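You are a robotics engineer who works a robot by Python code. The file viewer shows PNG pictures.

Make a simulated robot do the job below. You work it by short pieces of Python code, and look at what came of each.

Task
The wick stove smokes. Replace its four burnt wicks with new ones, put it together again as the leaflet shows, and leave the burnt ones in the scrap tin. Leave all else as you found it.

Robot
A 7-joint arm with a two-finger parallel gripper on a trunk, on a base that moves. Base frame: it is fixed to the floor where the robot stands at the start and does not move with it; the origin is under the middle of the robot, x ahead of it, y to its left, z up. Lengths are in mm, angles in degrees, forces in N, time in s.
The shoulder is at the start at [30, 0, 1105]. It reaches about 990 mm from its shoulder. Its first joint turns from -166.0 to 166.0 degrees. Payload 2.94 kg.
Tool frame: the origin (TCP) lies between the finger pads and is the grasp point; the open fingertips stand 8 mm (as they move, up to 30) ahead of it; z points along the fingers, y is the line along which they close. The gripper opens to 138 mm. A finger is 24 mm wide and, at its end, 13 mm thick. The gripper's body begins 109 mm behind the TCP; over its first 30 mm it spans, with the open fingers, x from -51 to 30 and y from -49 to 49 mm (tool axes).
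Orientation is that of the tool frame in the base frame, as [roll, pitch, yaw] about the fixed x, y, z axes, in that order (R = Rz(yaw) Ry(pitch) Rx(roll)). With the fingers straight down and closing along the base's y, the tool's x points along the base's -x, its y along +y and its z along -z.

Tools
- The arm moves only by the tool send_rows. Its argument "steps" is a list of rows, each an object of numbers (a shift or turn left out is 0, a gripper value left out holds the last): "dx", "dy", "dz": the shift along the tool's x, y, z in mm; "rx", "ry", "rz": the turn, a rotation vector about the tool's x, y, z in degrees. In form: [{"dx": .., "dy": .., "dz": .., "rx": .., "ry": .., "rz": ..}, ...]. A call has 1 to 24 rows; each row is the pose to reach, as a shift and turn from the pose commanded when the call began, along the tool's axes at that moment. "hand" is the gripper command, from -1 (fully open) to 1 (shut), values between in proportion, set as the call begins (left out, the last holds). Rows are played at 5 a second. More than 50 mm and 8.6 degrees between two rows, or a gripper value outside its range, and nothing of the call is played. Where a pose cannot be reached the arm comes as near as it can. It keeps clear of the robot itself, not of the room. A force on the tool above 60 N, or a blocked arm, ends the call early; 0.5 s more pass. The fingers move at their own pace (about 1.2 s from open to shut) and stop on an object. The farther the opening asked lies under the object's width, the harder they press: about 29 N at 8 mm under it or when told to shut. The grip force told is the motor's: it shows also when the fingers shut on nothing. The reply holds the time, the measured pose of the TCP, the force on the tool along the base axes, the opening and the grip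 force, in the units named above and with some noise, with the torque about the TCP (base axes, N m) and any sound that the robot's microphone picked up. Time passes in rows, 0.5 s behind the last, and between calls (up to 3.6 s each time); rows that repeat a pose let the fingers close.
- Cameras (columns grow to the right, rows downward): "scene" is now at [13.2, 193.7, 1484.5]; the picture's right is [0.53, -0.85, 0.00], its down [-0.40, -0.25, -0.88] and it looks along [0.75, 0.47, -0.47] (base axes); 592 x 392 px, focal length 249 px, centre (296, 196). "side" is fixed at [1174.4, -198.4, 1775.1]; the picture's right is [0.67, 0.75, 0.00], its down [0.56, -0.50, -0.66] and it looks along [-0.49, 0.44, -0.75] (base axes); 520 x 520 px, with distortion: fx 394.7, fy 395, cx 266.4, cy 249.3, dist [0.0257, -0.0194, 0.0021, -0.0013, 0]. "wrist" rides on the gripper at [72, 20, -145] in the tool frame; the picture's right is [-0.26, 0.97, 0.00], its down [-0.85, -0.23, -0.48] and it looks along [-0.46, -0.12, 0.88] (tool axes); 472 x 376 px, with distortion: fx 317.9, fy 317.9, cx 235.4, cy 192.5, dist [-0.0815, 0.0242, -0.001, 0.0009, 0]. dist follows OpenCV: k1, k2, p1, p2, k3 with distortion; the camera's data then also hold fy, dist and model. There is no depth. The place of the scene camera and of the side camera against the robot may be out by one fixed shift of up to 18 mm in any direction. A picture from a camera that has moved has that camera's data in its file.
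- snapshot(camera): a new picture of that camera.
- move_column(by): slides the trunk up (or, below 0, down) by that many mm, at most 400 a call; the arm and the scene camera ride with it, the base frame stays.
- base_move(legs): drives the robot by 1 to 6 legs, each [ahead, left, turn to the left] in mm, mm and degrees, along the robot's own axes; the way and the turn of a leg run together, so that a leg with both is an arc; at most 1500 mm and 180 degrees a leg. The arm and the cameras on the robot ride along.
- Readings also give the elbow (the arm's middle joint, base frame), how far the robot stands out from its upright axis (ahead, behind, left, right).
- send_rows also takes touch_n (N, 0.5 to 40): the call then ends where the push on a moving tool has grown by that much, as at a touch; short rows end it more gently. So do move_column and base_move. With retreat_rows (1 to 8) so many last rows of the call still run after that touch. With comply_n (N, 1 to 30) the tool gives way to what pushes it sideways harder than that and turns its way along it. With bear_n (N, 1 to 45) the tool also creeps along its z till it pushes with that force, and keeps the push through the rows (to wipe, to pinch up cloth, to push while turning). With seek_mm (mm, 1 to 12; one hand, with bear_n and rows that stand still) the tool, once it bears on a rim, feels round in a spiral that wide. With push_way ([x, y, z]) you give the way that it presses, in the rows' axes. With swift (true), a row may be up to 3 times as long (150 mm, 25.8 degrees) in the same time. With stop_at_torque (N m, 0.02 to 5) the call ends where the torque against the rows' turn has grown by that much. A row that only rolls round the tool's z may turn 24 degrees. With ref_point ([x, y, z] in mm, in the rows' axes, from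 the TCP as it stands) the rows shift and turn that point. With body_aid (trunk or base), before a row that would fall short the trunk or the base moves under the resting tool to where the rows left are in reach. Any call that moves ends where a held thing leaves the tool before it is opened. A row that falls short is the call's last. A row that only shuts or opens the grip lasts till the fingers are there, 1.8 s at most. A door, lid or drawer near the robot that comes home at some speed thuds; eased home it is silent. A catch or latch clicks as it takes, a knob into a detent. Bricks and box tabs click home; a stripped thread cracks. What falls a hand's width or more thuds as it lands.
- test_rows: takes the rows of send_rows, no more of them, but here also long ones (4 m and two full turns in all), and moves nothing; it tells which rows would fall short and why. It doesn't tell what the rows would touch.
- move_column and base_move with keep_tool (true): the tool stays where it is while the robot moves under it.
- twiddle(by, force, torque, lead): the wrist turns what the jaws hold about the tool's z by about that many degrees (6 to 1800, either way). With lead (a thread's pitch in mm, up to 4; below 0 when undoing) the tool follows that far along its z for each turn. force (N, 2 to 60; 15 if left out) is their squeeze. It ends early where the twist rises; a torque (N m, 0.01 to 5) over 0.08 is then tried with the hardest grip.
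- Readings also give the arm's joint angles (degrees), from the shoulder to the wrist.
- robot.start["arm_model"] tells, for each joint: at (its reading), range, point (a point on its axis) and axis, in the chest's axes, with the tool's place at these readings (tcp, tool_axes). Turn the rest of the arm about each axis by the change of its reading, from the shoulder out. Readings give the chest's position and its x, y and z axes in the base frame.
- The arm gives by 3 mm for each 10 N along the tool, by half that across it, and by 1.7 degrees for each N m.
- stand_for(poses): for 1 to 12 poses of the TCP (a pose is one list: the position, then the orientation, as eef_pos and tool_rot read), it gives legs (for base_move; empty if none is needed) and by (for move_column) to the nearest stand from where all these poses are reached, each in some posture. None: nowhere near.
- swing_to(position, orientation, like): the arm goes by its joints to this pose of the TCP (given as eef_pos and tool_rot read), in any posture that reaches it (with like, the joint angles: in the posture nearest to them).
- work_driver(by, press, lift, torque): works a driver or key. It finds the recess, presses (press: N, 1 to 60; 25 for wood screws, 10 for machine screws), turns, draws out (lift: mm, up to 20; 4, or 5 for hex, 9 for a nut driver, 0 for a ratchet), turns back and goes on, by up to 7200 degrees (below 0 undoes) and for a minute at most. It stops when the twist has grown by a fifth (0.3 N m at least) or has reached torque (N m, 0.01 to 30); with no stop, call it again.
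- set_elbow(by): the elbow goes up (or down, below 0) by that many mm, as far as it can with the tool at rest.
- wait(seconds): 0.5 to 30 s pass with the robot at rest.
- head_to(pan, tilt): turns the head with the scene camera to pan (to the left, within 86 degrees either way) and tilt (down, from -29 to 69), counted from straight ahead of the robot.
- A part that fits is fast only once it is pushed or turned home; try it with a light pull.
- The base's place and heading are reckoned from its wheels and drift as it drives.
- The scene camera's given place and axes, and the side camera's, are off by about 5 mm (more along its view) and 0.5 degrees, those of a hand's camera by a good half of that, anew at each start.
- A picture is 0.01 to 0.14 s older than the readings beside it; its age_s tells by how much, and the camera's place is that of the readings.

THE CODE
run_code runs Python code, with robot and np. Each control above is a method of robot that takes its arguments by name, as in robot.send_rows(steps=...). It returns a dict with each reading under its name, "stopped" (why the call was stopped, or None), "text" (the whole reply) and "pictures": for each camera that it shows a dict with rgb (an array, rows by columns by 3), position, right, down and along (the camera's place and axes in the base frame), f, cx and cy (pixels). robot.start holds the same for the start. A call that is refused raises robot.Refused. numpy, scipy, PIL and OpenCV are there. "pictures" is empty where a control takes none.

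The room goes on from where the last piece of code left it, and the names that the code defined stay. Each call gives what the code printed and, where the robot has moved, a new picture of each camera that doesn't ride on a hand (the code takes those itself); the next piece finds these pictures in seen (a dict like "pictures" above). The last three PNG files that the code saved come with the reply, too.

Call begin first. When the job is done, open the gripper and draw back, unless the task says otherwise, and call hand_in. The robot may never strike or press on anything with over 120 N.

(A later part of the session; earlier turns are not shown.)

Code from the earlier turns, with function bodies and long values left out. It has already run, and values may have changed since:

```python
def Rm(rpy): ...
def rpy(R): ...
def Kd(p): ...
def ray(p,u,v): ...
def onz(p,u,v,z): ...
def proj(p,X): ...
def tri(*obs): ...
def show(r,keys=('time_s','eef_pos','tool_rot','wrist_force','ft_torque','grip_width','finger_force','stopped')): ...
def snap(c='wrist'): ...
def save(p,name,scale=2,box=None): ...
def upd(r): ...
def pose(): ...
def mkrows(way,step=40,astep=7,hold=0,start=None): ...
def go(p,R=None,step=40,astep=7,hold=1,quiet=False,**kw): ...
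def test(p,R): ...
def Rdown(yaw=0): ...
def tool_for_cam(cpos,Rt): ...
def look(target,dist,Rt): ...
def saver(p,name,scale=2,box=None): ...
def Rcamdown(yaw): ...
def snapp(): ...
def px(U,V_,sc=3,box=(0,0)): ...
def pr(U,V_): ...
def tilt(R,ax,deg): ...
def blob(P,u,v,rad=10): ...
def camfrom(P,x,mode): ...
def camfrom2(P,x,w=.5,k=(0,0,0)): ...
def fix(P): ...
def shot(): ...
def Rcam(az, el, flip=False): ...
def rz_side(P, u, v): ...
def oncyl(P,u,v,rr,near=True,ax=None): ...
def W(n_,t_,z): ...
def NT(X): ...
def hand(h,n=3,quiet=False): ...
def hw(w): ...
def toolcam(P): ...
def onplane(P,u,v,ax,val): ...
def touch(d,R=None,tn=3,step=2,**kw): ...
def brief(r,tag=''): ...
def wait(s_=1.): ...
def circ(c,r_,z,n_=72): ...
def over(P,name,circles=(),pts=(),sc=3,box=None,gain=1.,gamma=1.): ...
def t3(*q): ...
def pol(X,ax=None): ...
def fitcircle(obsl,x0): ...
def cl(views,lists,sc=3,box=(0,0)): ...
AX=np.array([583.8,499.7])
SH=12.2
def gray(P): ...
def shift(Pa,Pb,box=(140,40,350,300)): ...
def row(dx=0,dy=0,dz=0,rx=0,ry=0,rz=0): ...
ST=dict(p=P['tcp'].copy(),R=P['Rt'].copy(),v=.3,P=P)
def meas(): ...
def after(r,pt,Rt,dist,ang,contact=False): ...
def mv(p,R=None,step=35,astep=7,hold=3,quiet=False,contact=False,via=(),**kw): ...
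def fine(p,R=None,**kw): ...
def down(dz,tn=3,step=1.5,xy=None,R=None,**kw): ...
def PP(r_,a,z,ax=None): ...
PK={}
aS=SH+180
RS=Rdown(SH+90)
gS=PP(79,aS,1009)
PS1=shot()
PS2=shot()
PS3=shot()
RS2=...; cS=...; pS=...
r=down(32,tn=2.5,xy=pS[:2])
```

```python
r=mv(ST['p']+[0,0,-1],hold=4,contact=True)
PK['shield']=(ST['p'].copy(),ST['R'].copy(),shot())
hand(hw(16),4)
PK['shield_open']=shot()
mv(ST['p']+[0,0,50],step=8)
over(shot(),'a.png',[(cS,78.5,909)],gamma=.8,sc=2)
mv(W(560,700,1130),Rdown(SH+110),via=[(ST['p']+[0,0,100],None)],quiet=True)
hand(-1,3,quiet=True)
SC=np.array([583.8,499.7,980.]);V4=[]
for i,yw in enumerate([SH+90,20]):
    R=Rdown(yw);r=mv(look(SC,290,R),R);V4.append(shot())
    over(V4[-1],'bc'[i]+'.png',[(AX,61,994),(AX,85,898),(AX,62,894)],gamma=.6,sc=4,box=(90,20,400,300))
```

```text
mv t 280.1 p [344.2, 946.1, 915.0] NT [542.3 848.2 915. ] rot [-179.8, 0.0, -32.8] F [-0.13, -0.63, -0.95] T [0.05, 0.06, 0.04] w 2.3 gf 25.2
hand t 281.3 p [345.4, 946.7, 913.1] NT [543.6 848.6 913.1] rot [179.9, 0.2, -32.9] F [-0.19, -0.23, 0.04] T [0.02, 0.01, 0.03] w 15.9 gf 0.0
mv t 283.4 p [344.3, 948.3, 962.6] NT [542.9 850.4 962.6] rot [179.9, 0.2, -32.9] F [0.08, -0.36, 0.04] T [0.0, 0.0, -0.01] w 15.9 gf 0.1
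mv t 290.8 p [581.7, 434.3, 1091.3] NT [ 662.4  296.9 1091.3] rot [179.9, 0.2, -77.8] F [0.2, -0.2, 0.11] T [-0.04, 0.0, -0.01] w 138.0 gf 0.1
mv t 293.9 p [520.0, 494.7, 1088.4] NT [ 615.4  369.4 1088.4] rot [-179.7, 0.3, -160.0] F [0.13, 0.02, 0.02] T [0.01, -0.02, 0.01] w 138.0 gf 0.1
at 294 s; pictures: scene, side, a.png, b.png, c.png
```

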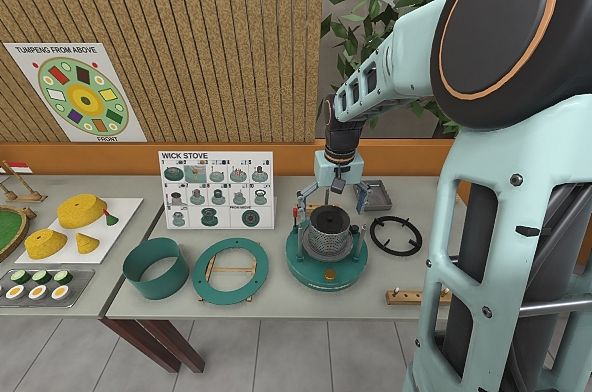

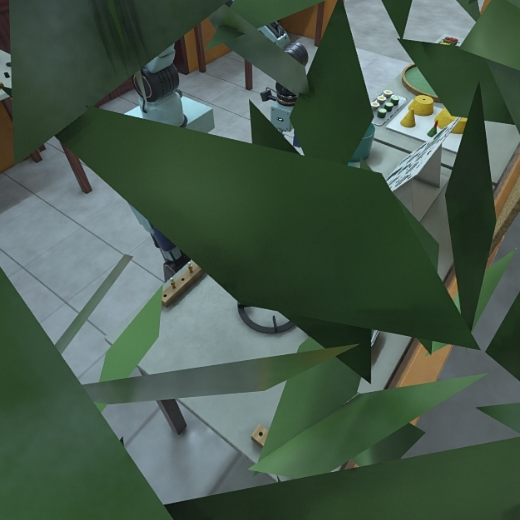

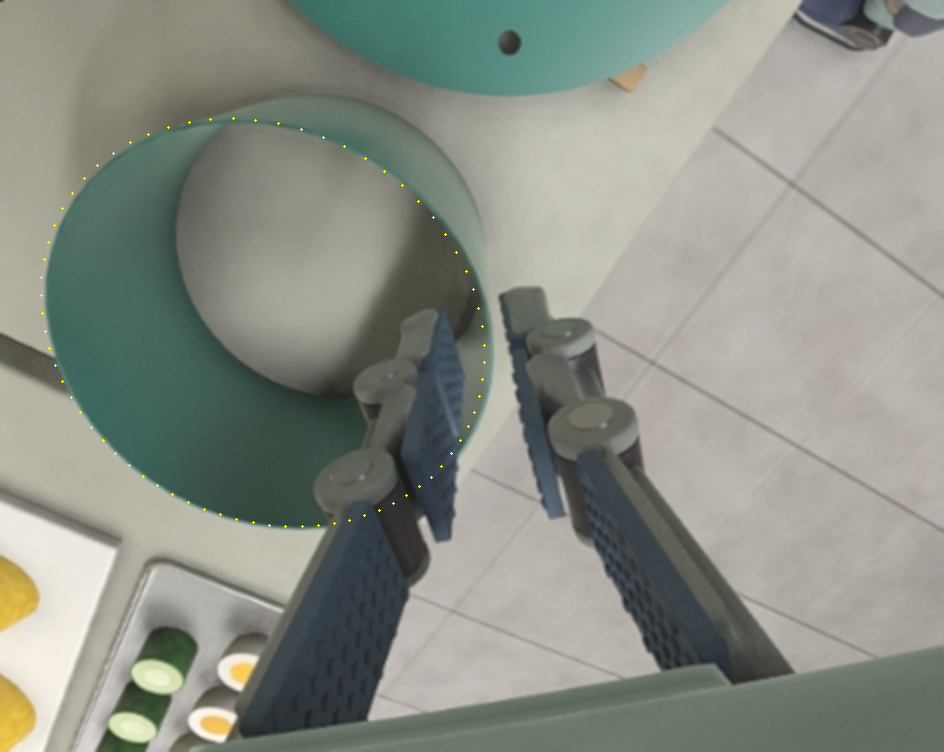

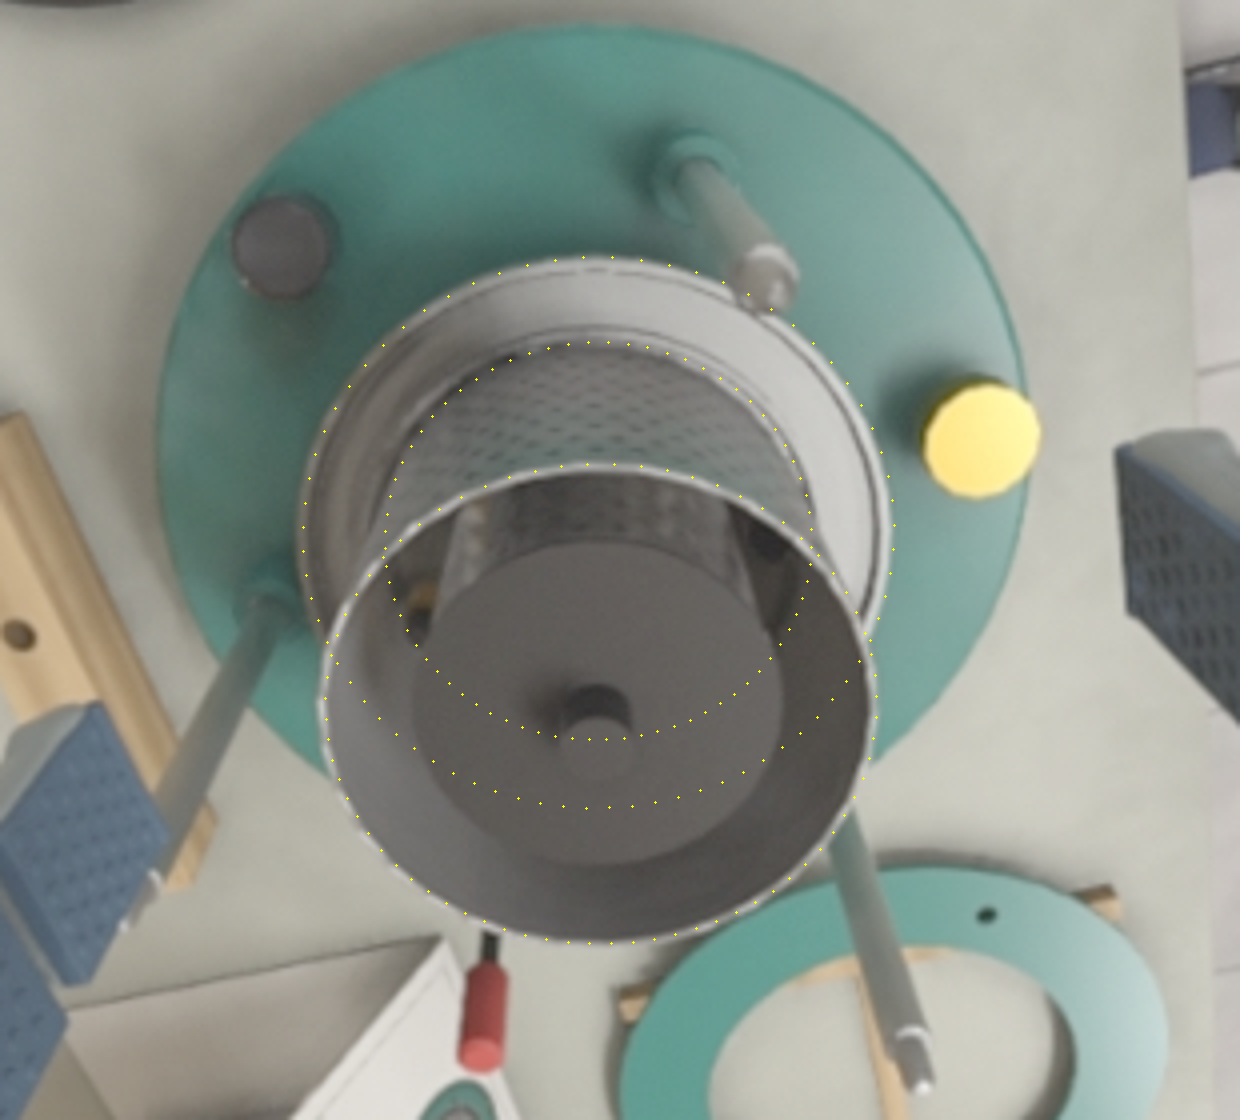

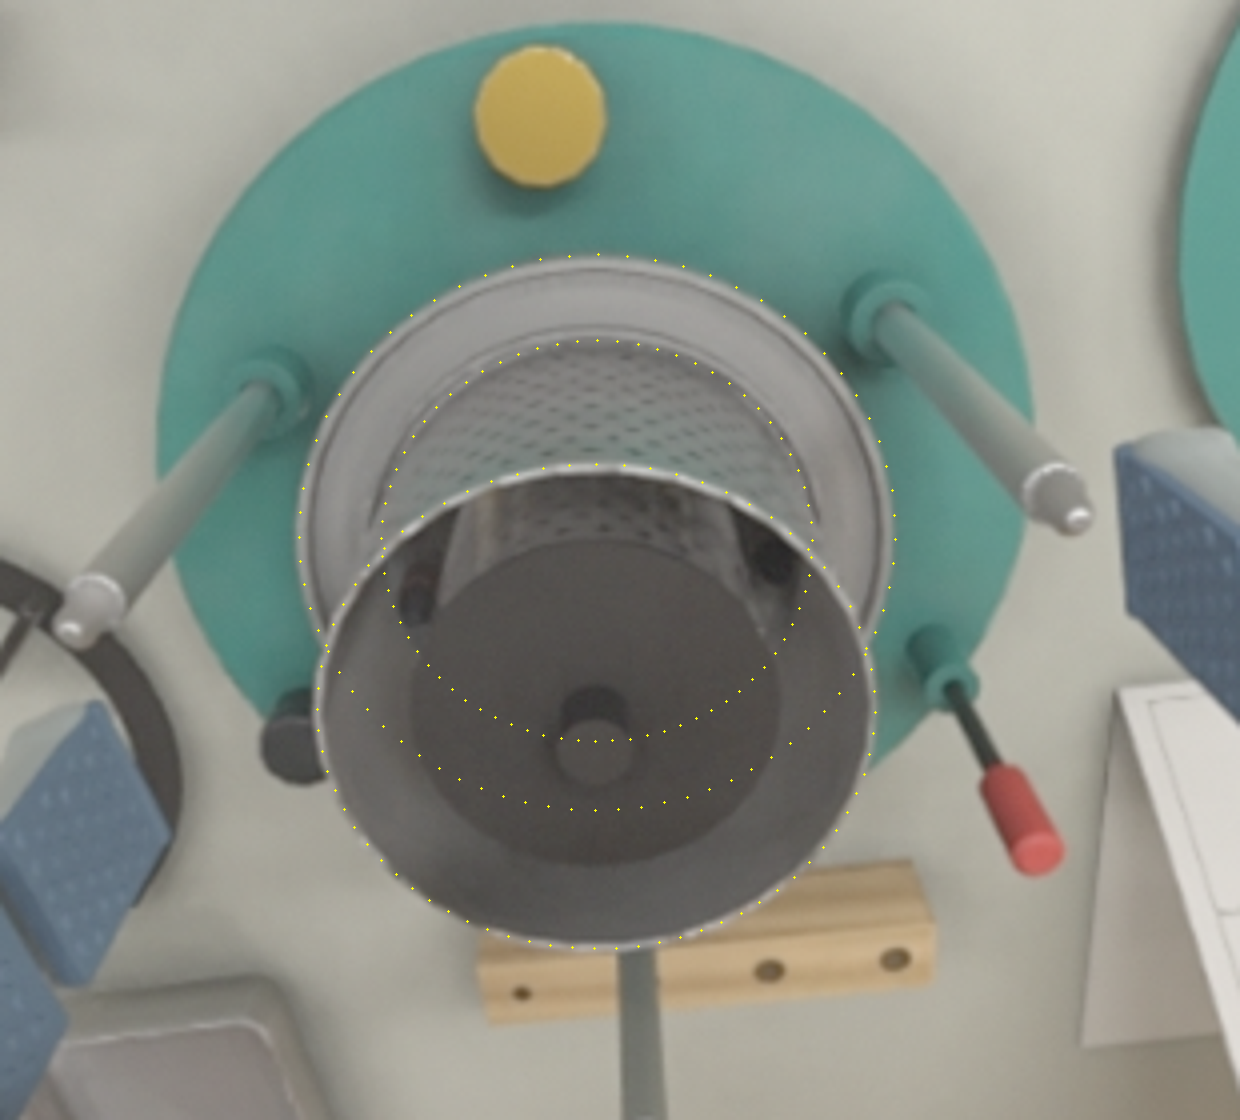

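```python
RO=Rdown(SH);gO=np.r_[AX,982]
fine(gO+[0,0,35],RO)
r=down(35,tn=2.5,xy=AX,step=2)
over(shot(),'a.png',gamma=.6,sc=2.5)
if not r['stopped']:
    r=hand(1,5);G_O=(ST['p'].copy(),ST['R'].copy());PO1=shot();print(ST['p'])
    r=mv(ST['p']+[0,0,20],step=2,hold=4,contact=True)
    PO2=shot();over(PO2,'b.png',[(AX,61,1014)],gamma=.6,sc=2.5)
```

```text
fine t 296.1 p [583.6, 498.9, 1016.8] NT [ 678.4  359.6 1016.8] rot [-180.0, -0.1, -167.7] F [-0.24, -0.14, 0.36] T [0.06, -0.03, -0.04] w 138.0 gf 0.1
     est [ 583.78  499.53 1017.08] blend [ 583.74  499.25 1017.22]
mv t 300.5 p [582.7, 501.5, 983.2] NT [678.1 362.3 983.2] rot [-180.0, -0.1, -167.7] F [0.04, -0.05, -0.04] T [0.02, -0.01, 0.0] w 138.0 gf 0.1
hand t 302.1 p [582.2, 500.6, 982.4] NT [677.4 361.5 982.4] rot [-179.9, -0.1, -167.7] F [0.19, -0.02, 0.15] T [0.02, -0.01, 0.02] w 122.2 gf 28.9
[583.4  499.84 982.35]
mv t 305.0 p [581.4, 500.6, 1002.7] NT [ 676.6  361.7 1002.7] rot [-180.0, -0.1, -167.7] F [0.07, -0.05, -1.51] T [-0.01, 0.01, -0.02] w 122.2 gf 28.3
at 305 s; pictures: scene, side, a.png, b.png
```

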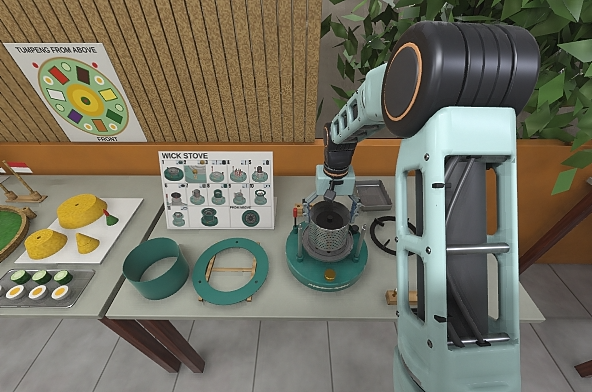

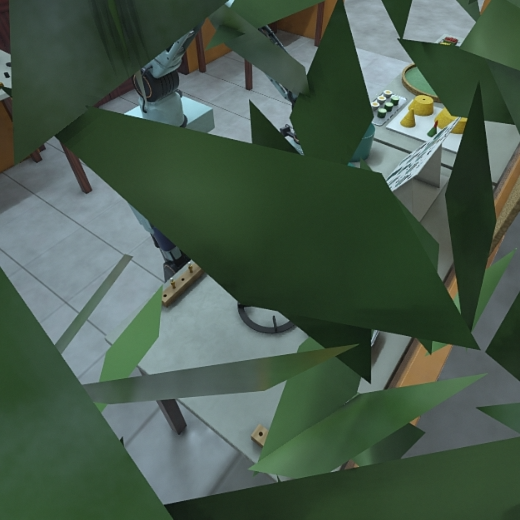

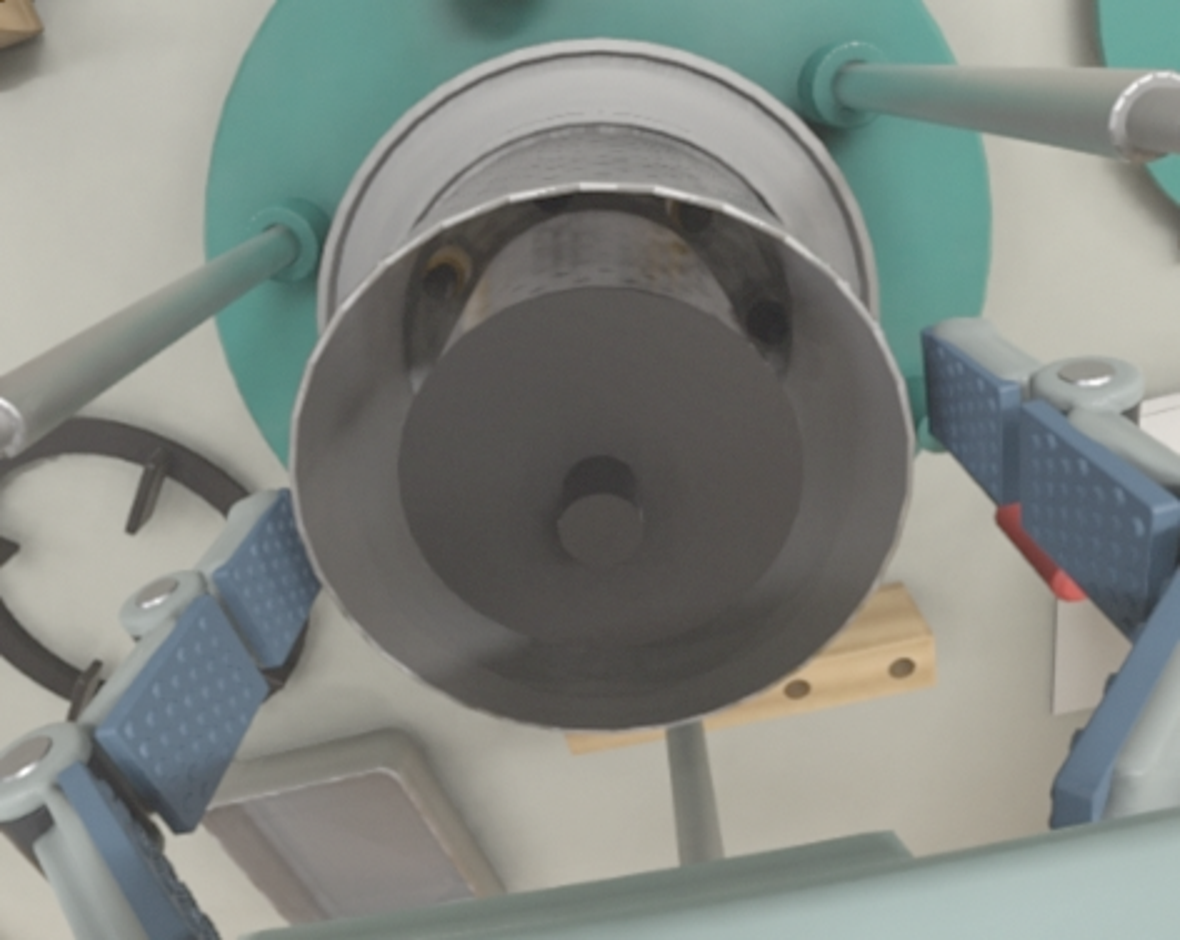

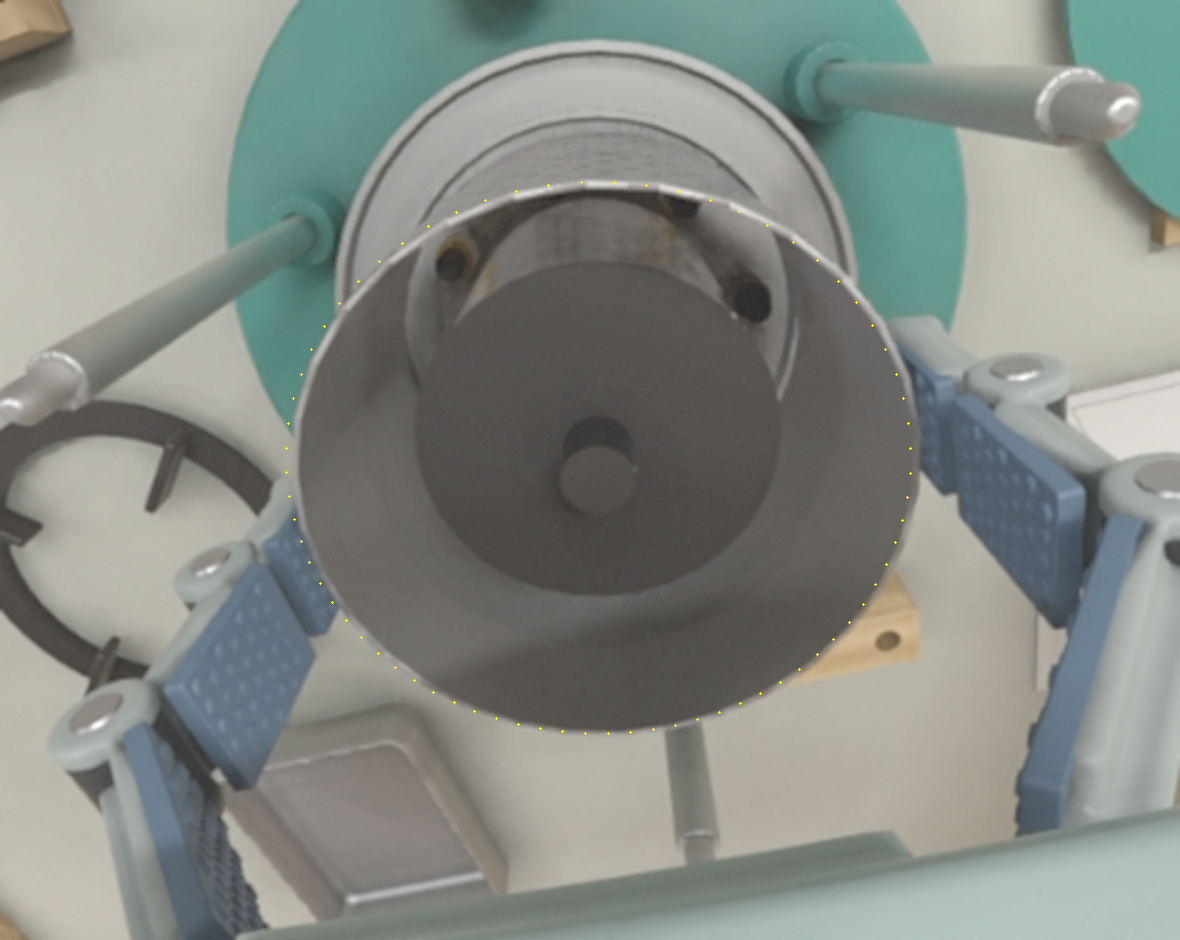

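```python
r=mv(np.r_[AX,1090],RO,step=6,touch_n=4)
if not r['stopped']:
    r=mv(np.r_[AX,1145],RO,step=12,quiet=True)
    cO=W(665,-95,0)[:2]
    r=mv(np.r_[cO,1100],RO,step=25,via=[(W(670,150,1145),RO)])
    r=mv(np.r_[cO,908],RO,step=20);print(r['joint angles'])
    over(shot(),'a.png',gamma=.8,sc=2)
    r=down(30,tn=2.5,xy=cO)
    wait(.8)
```

```text
mv t 309.3 p [582.2, 500.7, 1091.2] NT [ 677.4  361.6 1091.2] rot [-180.0, -0.1, -167.7] F [0.03, 0.2, -1.64] T [-0.01, 0.01, 0.03] w 122.2 gf 28.8
mv t 315.5 p [667.9, 52.9, 1098.5] NT [ 663.4  -94.1 1098.5] rot [-180.0, -0.1, -167.7] F [0.16, -0.18, -2.09] T [0.0, 0.01, 0.01] w 122.2 gf 28.5
mv t 318.2 p [669.3, 53.5, 908.8] NT [664.9 -93.8 908.8] rot [-180.0, -0.1, -167.7] F [-0.2, 0.08, -2.16] T [0.04, -0.02, 0.0] w 122.2 gf 28.8
[39.1, 64.1, -1.3, 56.8, 1.2, 59.1, -40.1]
mv t 322.1 p [670.7, 52.4, 888.9] NT [666.  -95.2 888.9] rot [-179.9, -0.1, -167.7] F [-0.4, -0.5, 0.3] T [0.05, 0.07, -0.02] w 122.2 gf 29.3
   > stopped in row 17: the force on the tool changed by as much as was asked; the commanded pose now lies on the row's line, as far along as the tool got
wait t 322.9 p [670.0, 53.9, 887.8] NT [665.6 -93.6 887.8] rot [-180.0, -0.1, -167.7] F [0.03, -0.4, -0.08] T [-0.02, -0.05, 0.0] w 122.2 gf 28.7
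at 323 s; pictures: scene, side, a.png
```

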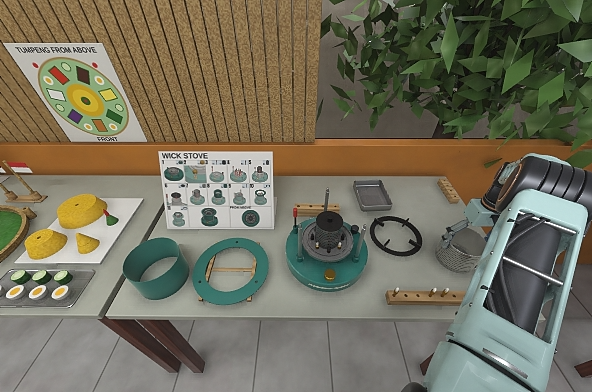

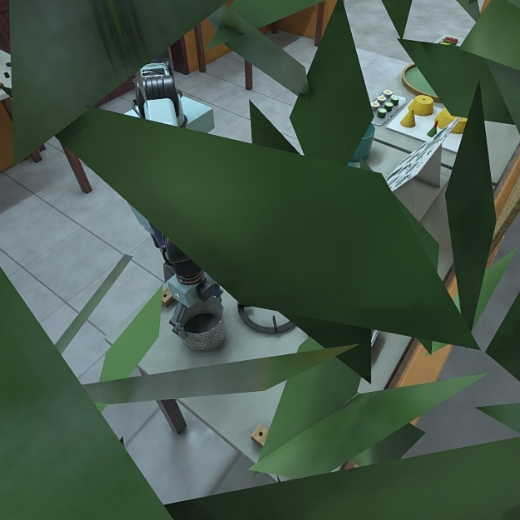

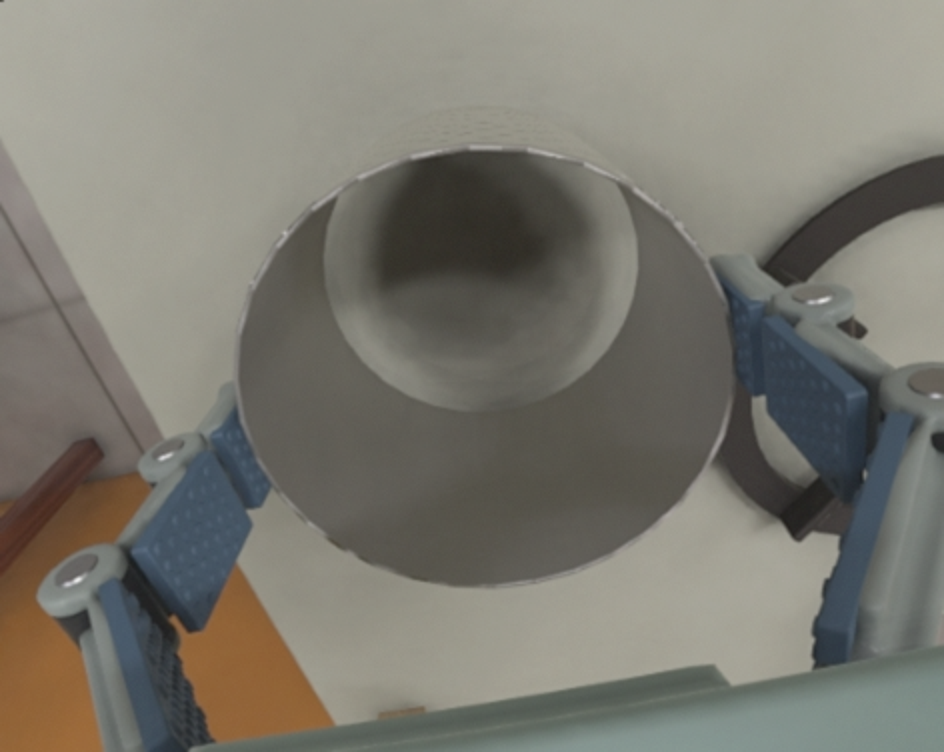

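```python
meas();PK['outer']=(ST['P']['tcp'].copy(),ST['R'].copy(),shot())
hand(-1,4)
PK['outer_open']=shot()
mv(ST['p']+[0,0,50],step=8,quiet=True)
over(shot(),'a.png',[(cO,61,900)],gamma=.8,sc=2)
mv(W(560,150,1100),Rdown(40),via=[(ST['p']+[0,0,100],None)],quiet=True)
R=Rcam(50,20);pv=look([584,499,945],330,R);print(pv,pol(pv));tr=test(pv,R)
V5=[]
if 'every row' in tr['text']:
    r=mv(pv,R);V5.append(shot());over(V5[-1],None,gamma=.6,sc=4,box=(90,50,400,330)).rotate(180).save('b.png')
```

```text
hand t 324.1 p [670.1, 53.9, 887.8] NT [665.7 -93.6 887.8] rot [-180.0, -0.1, -167.7] F [-0.15, -0.16, -0.19] T [0.01, -0.03, 0.01] w 137.9 gf 0.1
[482.85 377.69 999.07] [ 158.35 -129.6   999.07]
every row is in reach
mv t 331.3 p [483.2, 376.6, 999.9] NT [553.7 262.1 999.9] rot [-167.2, 40.0, -110.2] F [0.22, 0.37, -0.42] T [0.06, 0.0, 0.01] w 137.9 gf 0.0
at 331 s; pictures: scene, side, a.png, b.png
```

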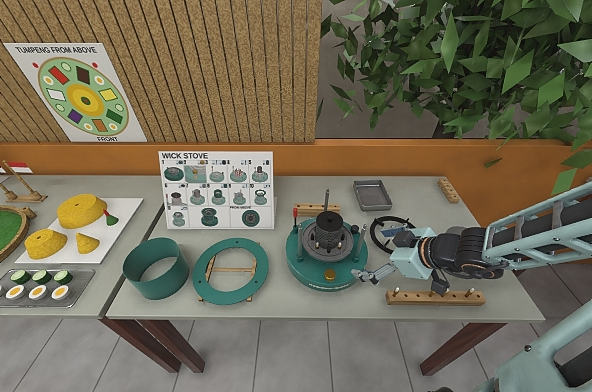

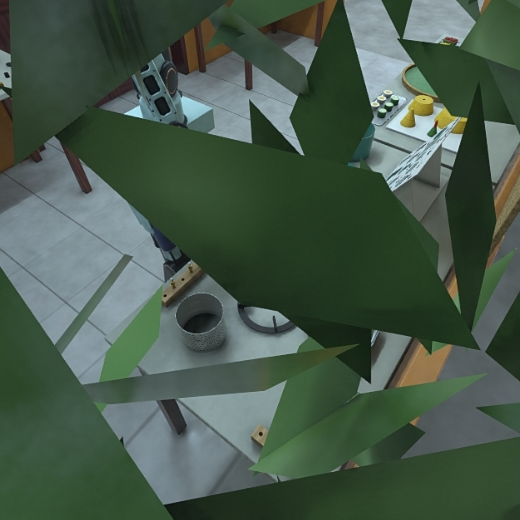

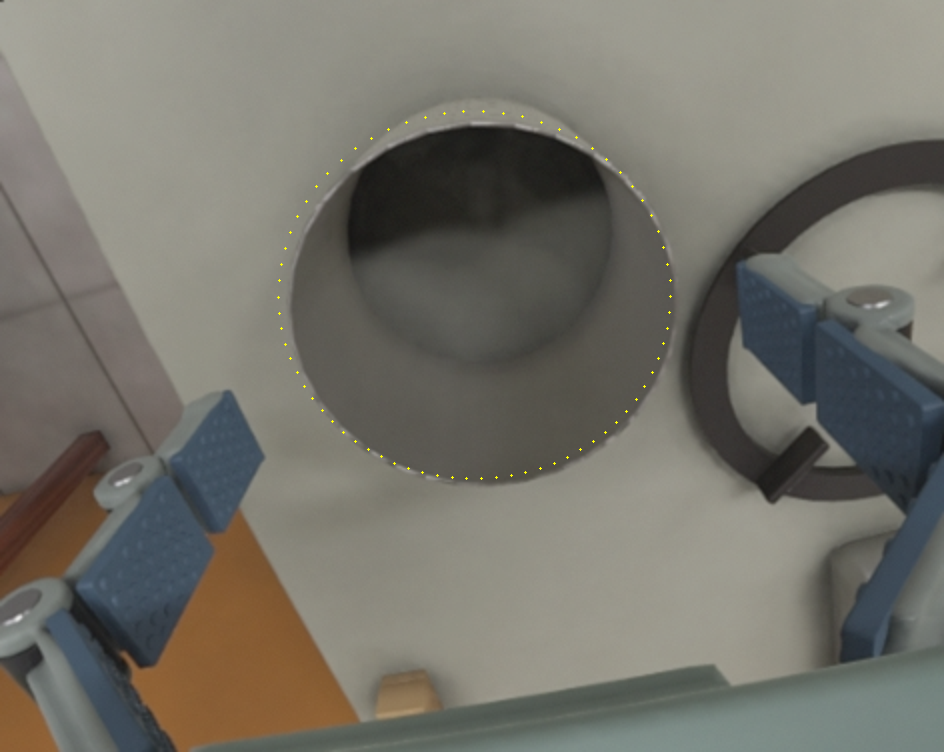

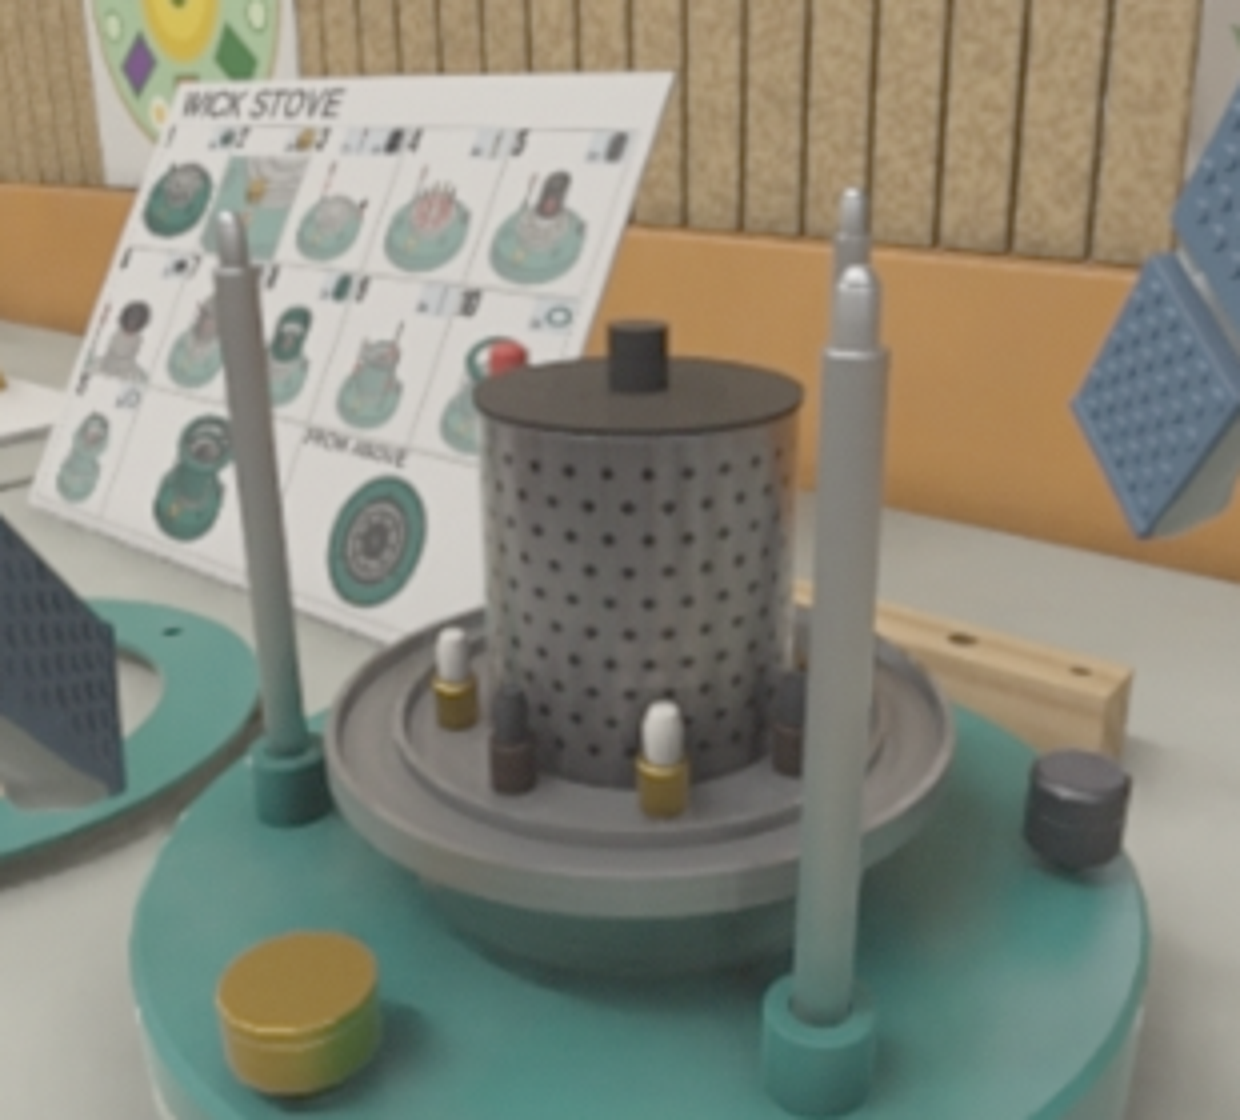

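```python
b=(90,50)
def prb(U,V_,sc=4,box=(90,50),size=(1240,1120)): return px(size[0]-1-U,size[1]-1-V_,sc,box)
P=V5[0]
for nme,q in dict(lidL=(474,396),lidR=(803,396),slL=(483,425),slR=(795,425),knL=(608,326),knR=(668,326),knbL=(610,386),dishL=(325,745),dishR=(958,725),ridgeL=(394,735)).items(): print(nme,rz_side(P,*prb(*q)))
for nme,q in dict(wtop=(663,703),ftop=(663,765),fbot=(663,805)).items(): print(nme,oncyl(P,*prb(*q),50))
mv(W(560,260,1090),Rdown(45),quiet=True)
hand(hw(30),5,quiet=True)
RL_=Rdown(SH);gL=np.array([584.1,499.9,1018])
fine(gL+[0,0,28],RL_,via=[(gL+[0,0,70],RL_)])
over(shot(),'a.png',[(gL,41.7,986.7),(gL,8,1002)],gamma=.6,sc=4,box=(100,60,380,320))
```

```text
lidL [ 40.99 985.37]
lidR [ 41.48 985.35]
slL [ 39.08 977.82]
slR [ 39.78 977.79]
knL [   7.35 1001.84]
knR [   7.53 1001.84]
knbL [  6.99 986.65]
dishL [ 84.54 897.21]
dishR [ 86.11 902.73]
ridgeL [ 66.61 895.48]
wtop [556.72 457.67 922.98]
ftop [556.79 457.62 906.56]
fbot [556.84 457.59 895.59]
fine t 338.6 p [583.0, 500.7, 1046.6] NT [ 678.2  361.5 1046.6] rot [179.9, -0.2, -167.8] F [0.0, 0.16, 0.38] T [0.0, 0.02, 0.0] w 29.9 gf 0.0
     est [ 583.94  500.07 1046.41] blend [ 583.7   500.32 1046.97]
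at 339 s; pictures: scene, side, a.png
```

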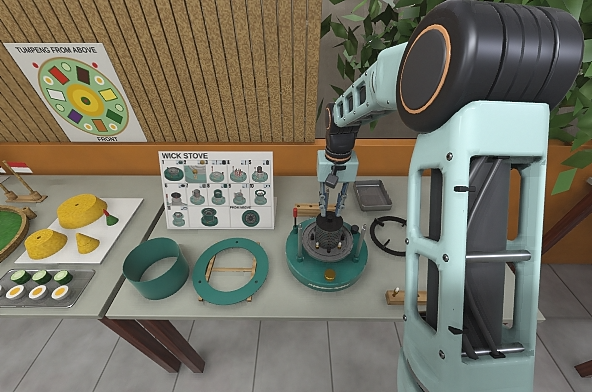

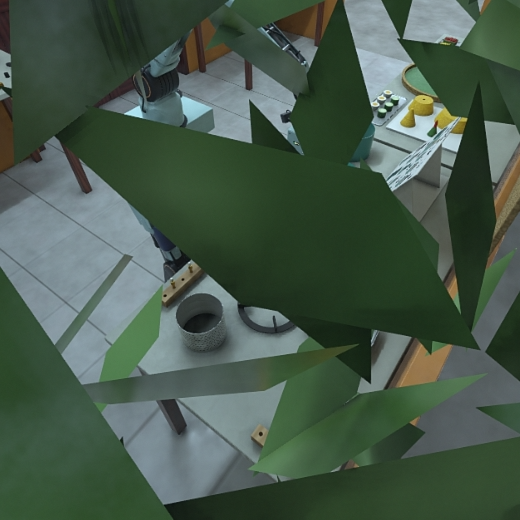

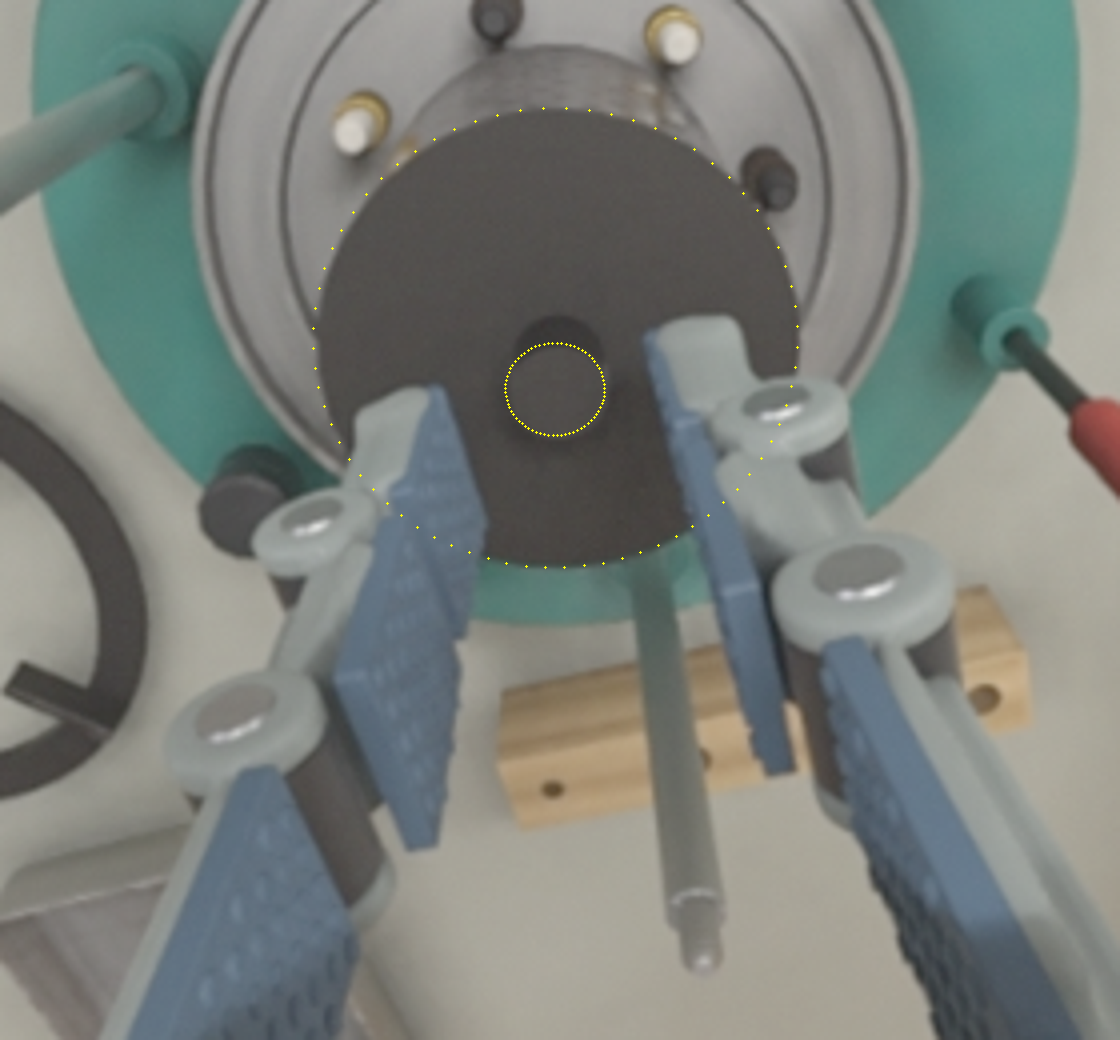

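```python
r=down(ST['p'][2]-1018,tn=2.5,xy=gL[:2],step=2)
r=hand(1,5);G_L=(ST['p'].copy(),ST['R'].copy());PL1=shot();print(ST['p'])
over(PL1,'a.png',gamma=.6,sc=3,box=(80,20,400,320))
r=mv(ST['p']+[0,0,25],step=2,hold=4,contact=True)
PL2=shot();over(PL2,'b.png',gamma=.6,sc=3,box=(80,20,400,320))
```

```text
mv t 342.4 p [584.7, 498.5, 1019.2] NT [ 679.4  358.9 1019.2] rot [179.9, -0.2, -167.8] F [-0.25, -0.35, -0.28] T [-0.01, 0.01, 0.01] w 29.9 gf 0.1
hand t 344.0 p [584.7, 498.5, 1019.3] NT [ 679.4  358.9 1019.3] rot [179.9, -0.2, -167.8] F [-0.15, 0.03, 0.07] T [0.06, -0.03, -0.02] w 16.3 gf 28.6
[ 584.36  499.46 1017.92]
mv t 347.5 p [583.4, 497.7, 1043.5] NT [ 677.9  358.4 1043.5] rot [179.9, -0.2, -167.8] F [0.0, 0.0, -0.82] T [0.0, -0.03, -0.02] w 16.3 gf 29.2
at 348 s; pictures: scene, side, a.png, b.png
```

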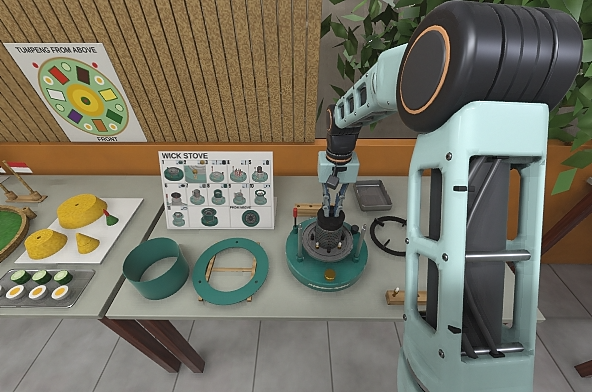

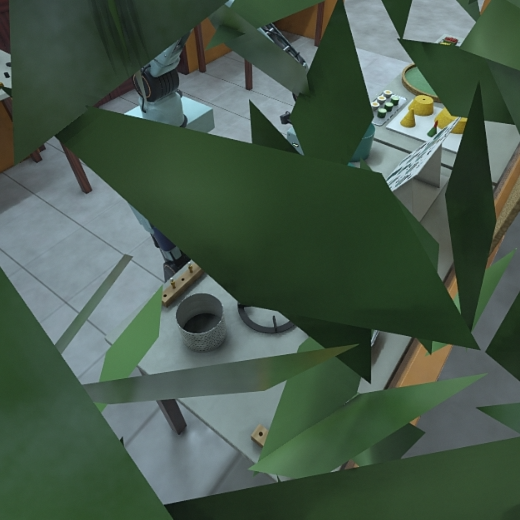

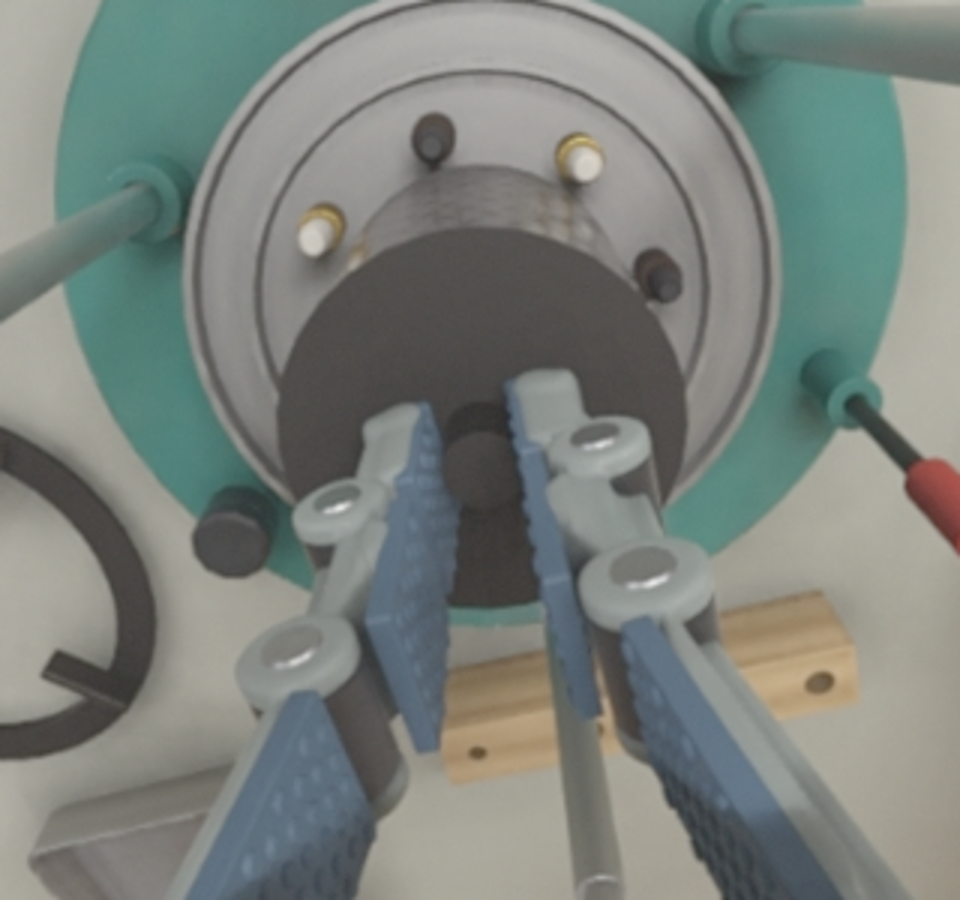

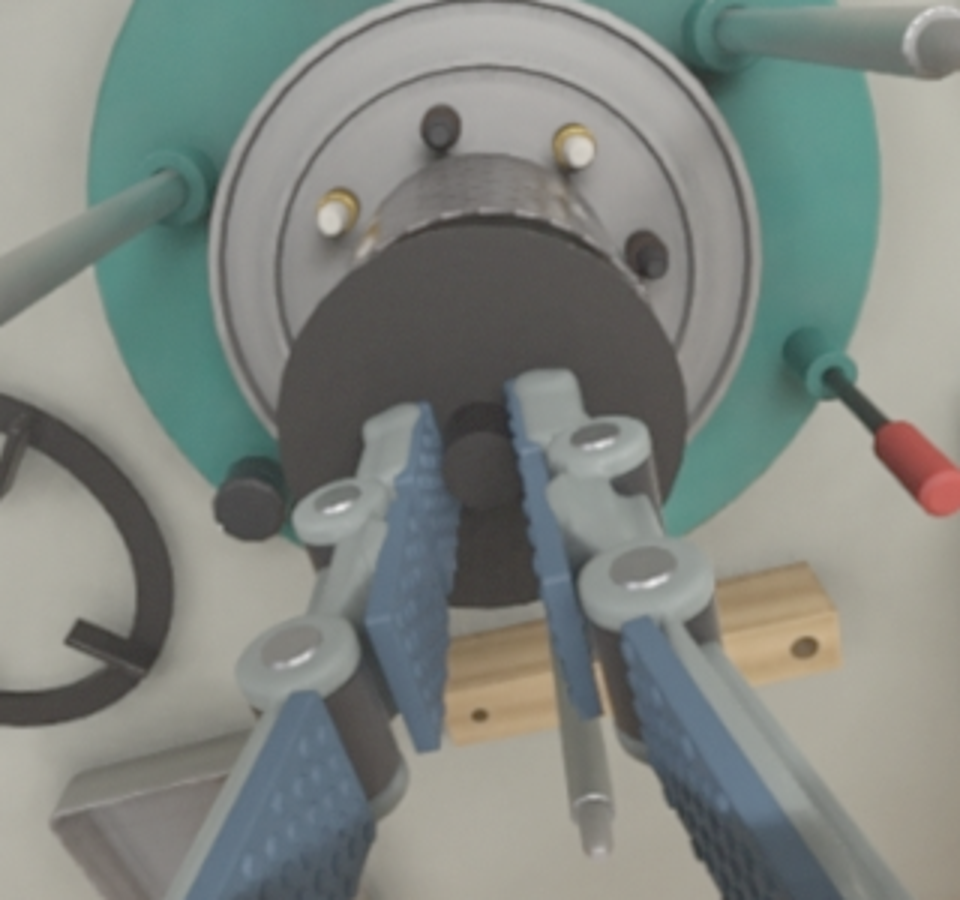

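```python
cL=W(608,150,0)[:2]
mv(np.r_[gL[:2],1100],RL_,step=15,quiet=True)
mv(np.r_[cL,1100],RL_,step=25,quiet=True)
mv(np.r_[cL,862],RL_,step=22)
over(shot(),'a.png',gamma=.8,sc=2)
r=down(32,tn=2.5,xy=cL)
wait(.8)
```

```text
mv t 354.4 p [559.9, 279.3, 862.1] NT [607.3 150.4 862.1] rot [-180.0, 0.1, -167.2] F [0.37, 0.03, -1.38] T [-0.02, 0.02, 0.0] w 16.3 gf 29.2
mv t 358.0 p [560.9, 279.2, 842.4] NT [608.3 150.1 842.4] rot [-180.0, 0.2, -167.2] F [-0.1, 1.3, 0.1] T [0.02, 0.01, 0.01] w 16.3 gf 28.9
   > stopped in row 15: the force on the tool changed by as much as was asked; the commanded pose now lies on the row's line, as far along as the tool got
wait t 358.8 p [560.9, 279.2, 842.4] NT [608.3 150.1 842.4] rot [-180.0, 0.2, -167.2] F [0.27, 0.1, -0.09] T [0.01, 0.0, 0.03] w 16.3 gf 29.3
at 359 s; pictures: scene, side, a.png
```

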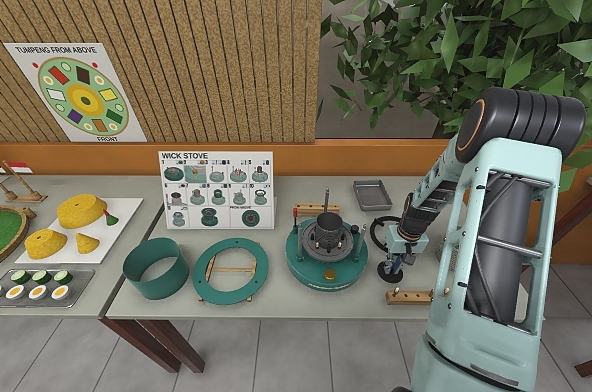

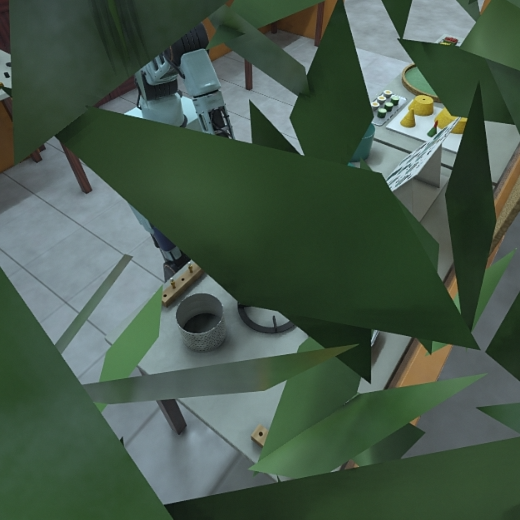

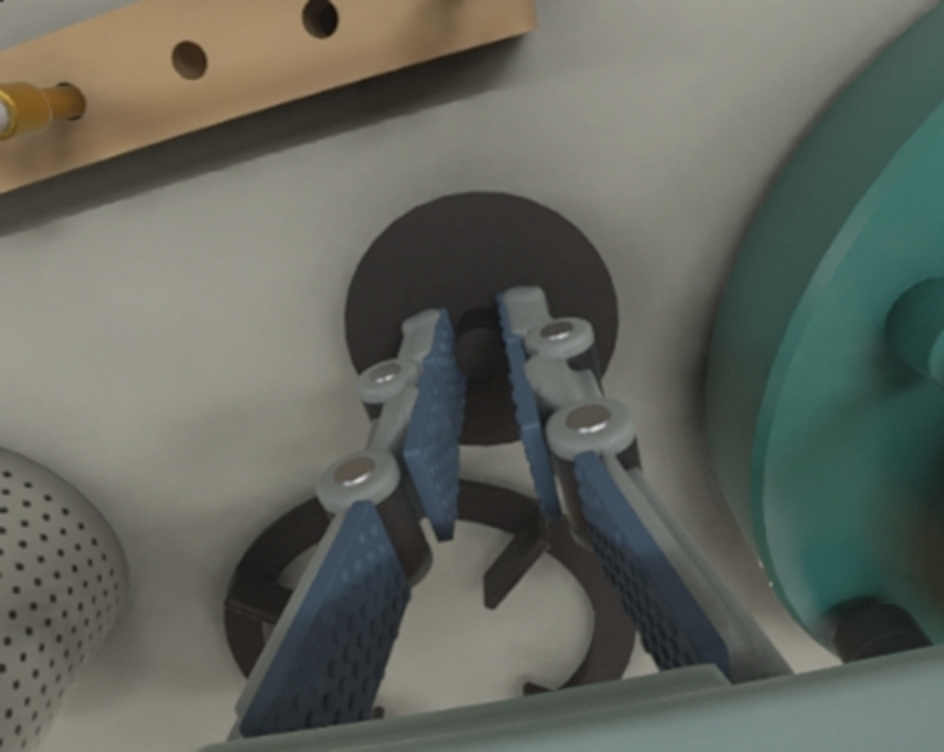

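```python
PK['lid']=(ST['p'].copy(),ST['R'].copy(),shot())
hand(hw(30),4,quiet=True)
PK['lid_open']=shot()
mv(ST['p']+[0,0,40],step=8,quiet=True)
hand(hw(96),3,quiet=True)
RI=Rdown(SH);gI=np.r_[AX,986]
fine(gI+[0,0,45],RI,via=[(np.r_[cL,1100],RI),(np.r_[AX,1100],RI)])
PI0=shot();over(PI0,'a.png',[(AX,39,984.5)],gamma=.6,sc=4,box=(100,30,380,300))
```

```text
fine t 367.8 p [583.2, 500.9, 1030.4] NT [ 678.4  361.6 1030.4] rot [180.0, 0.1, -167.8] F [0.01, 0.0, -0.34] T [-0.01, -0.01, 0.04] w 96.2 gf 0.0
     est [ 583.68  499.87 1030.58] blend [ 583.54  500.08 1030.07]
at 368 s; pictures: scene, side, a.png
```

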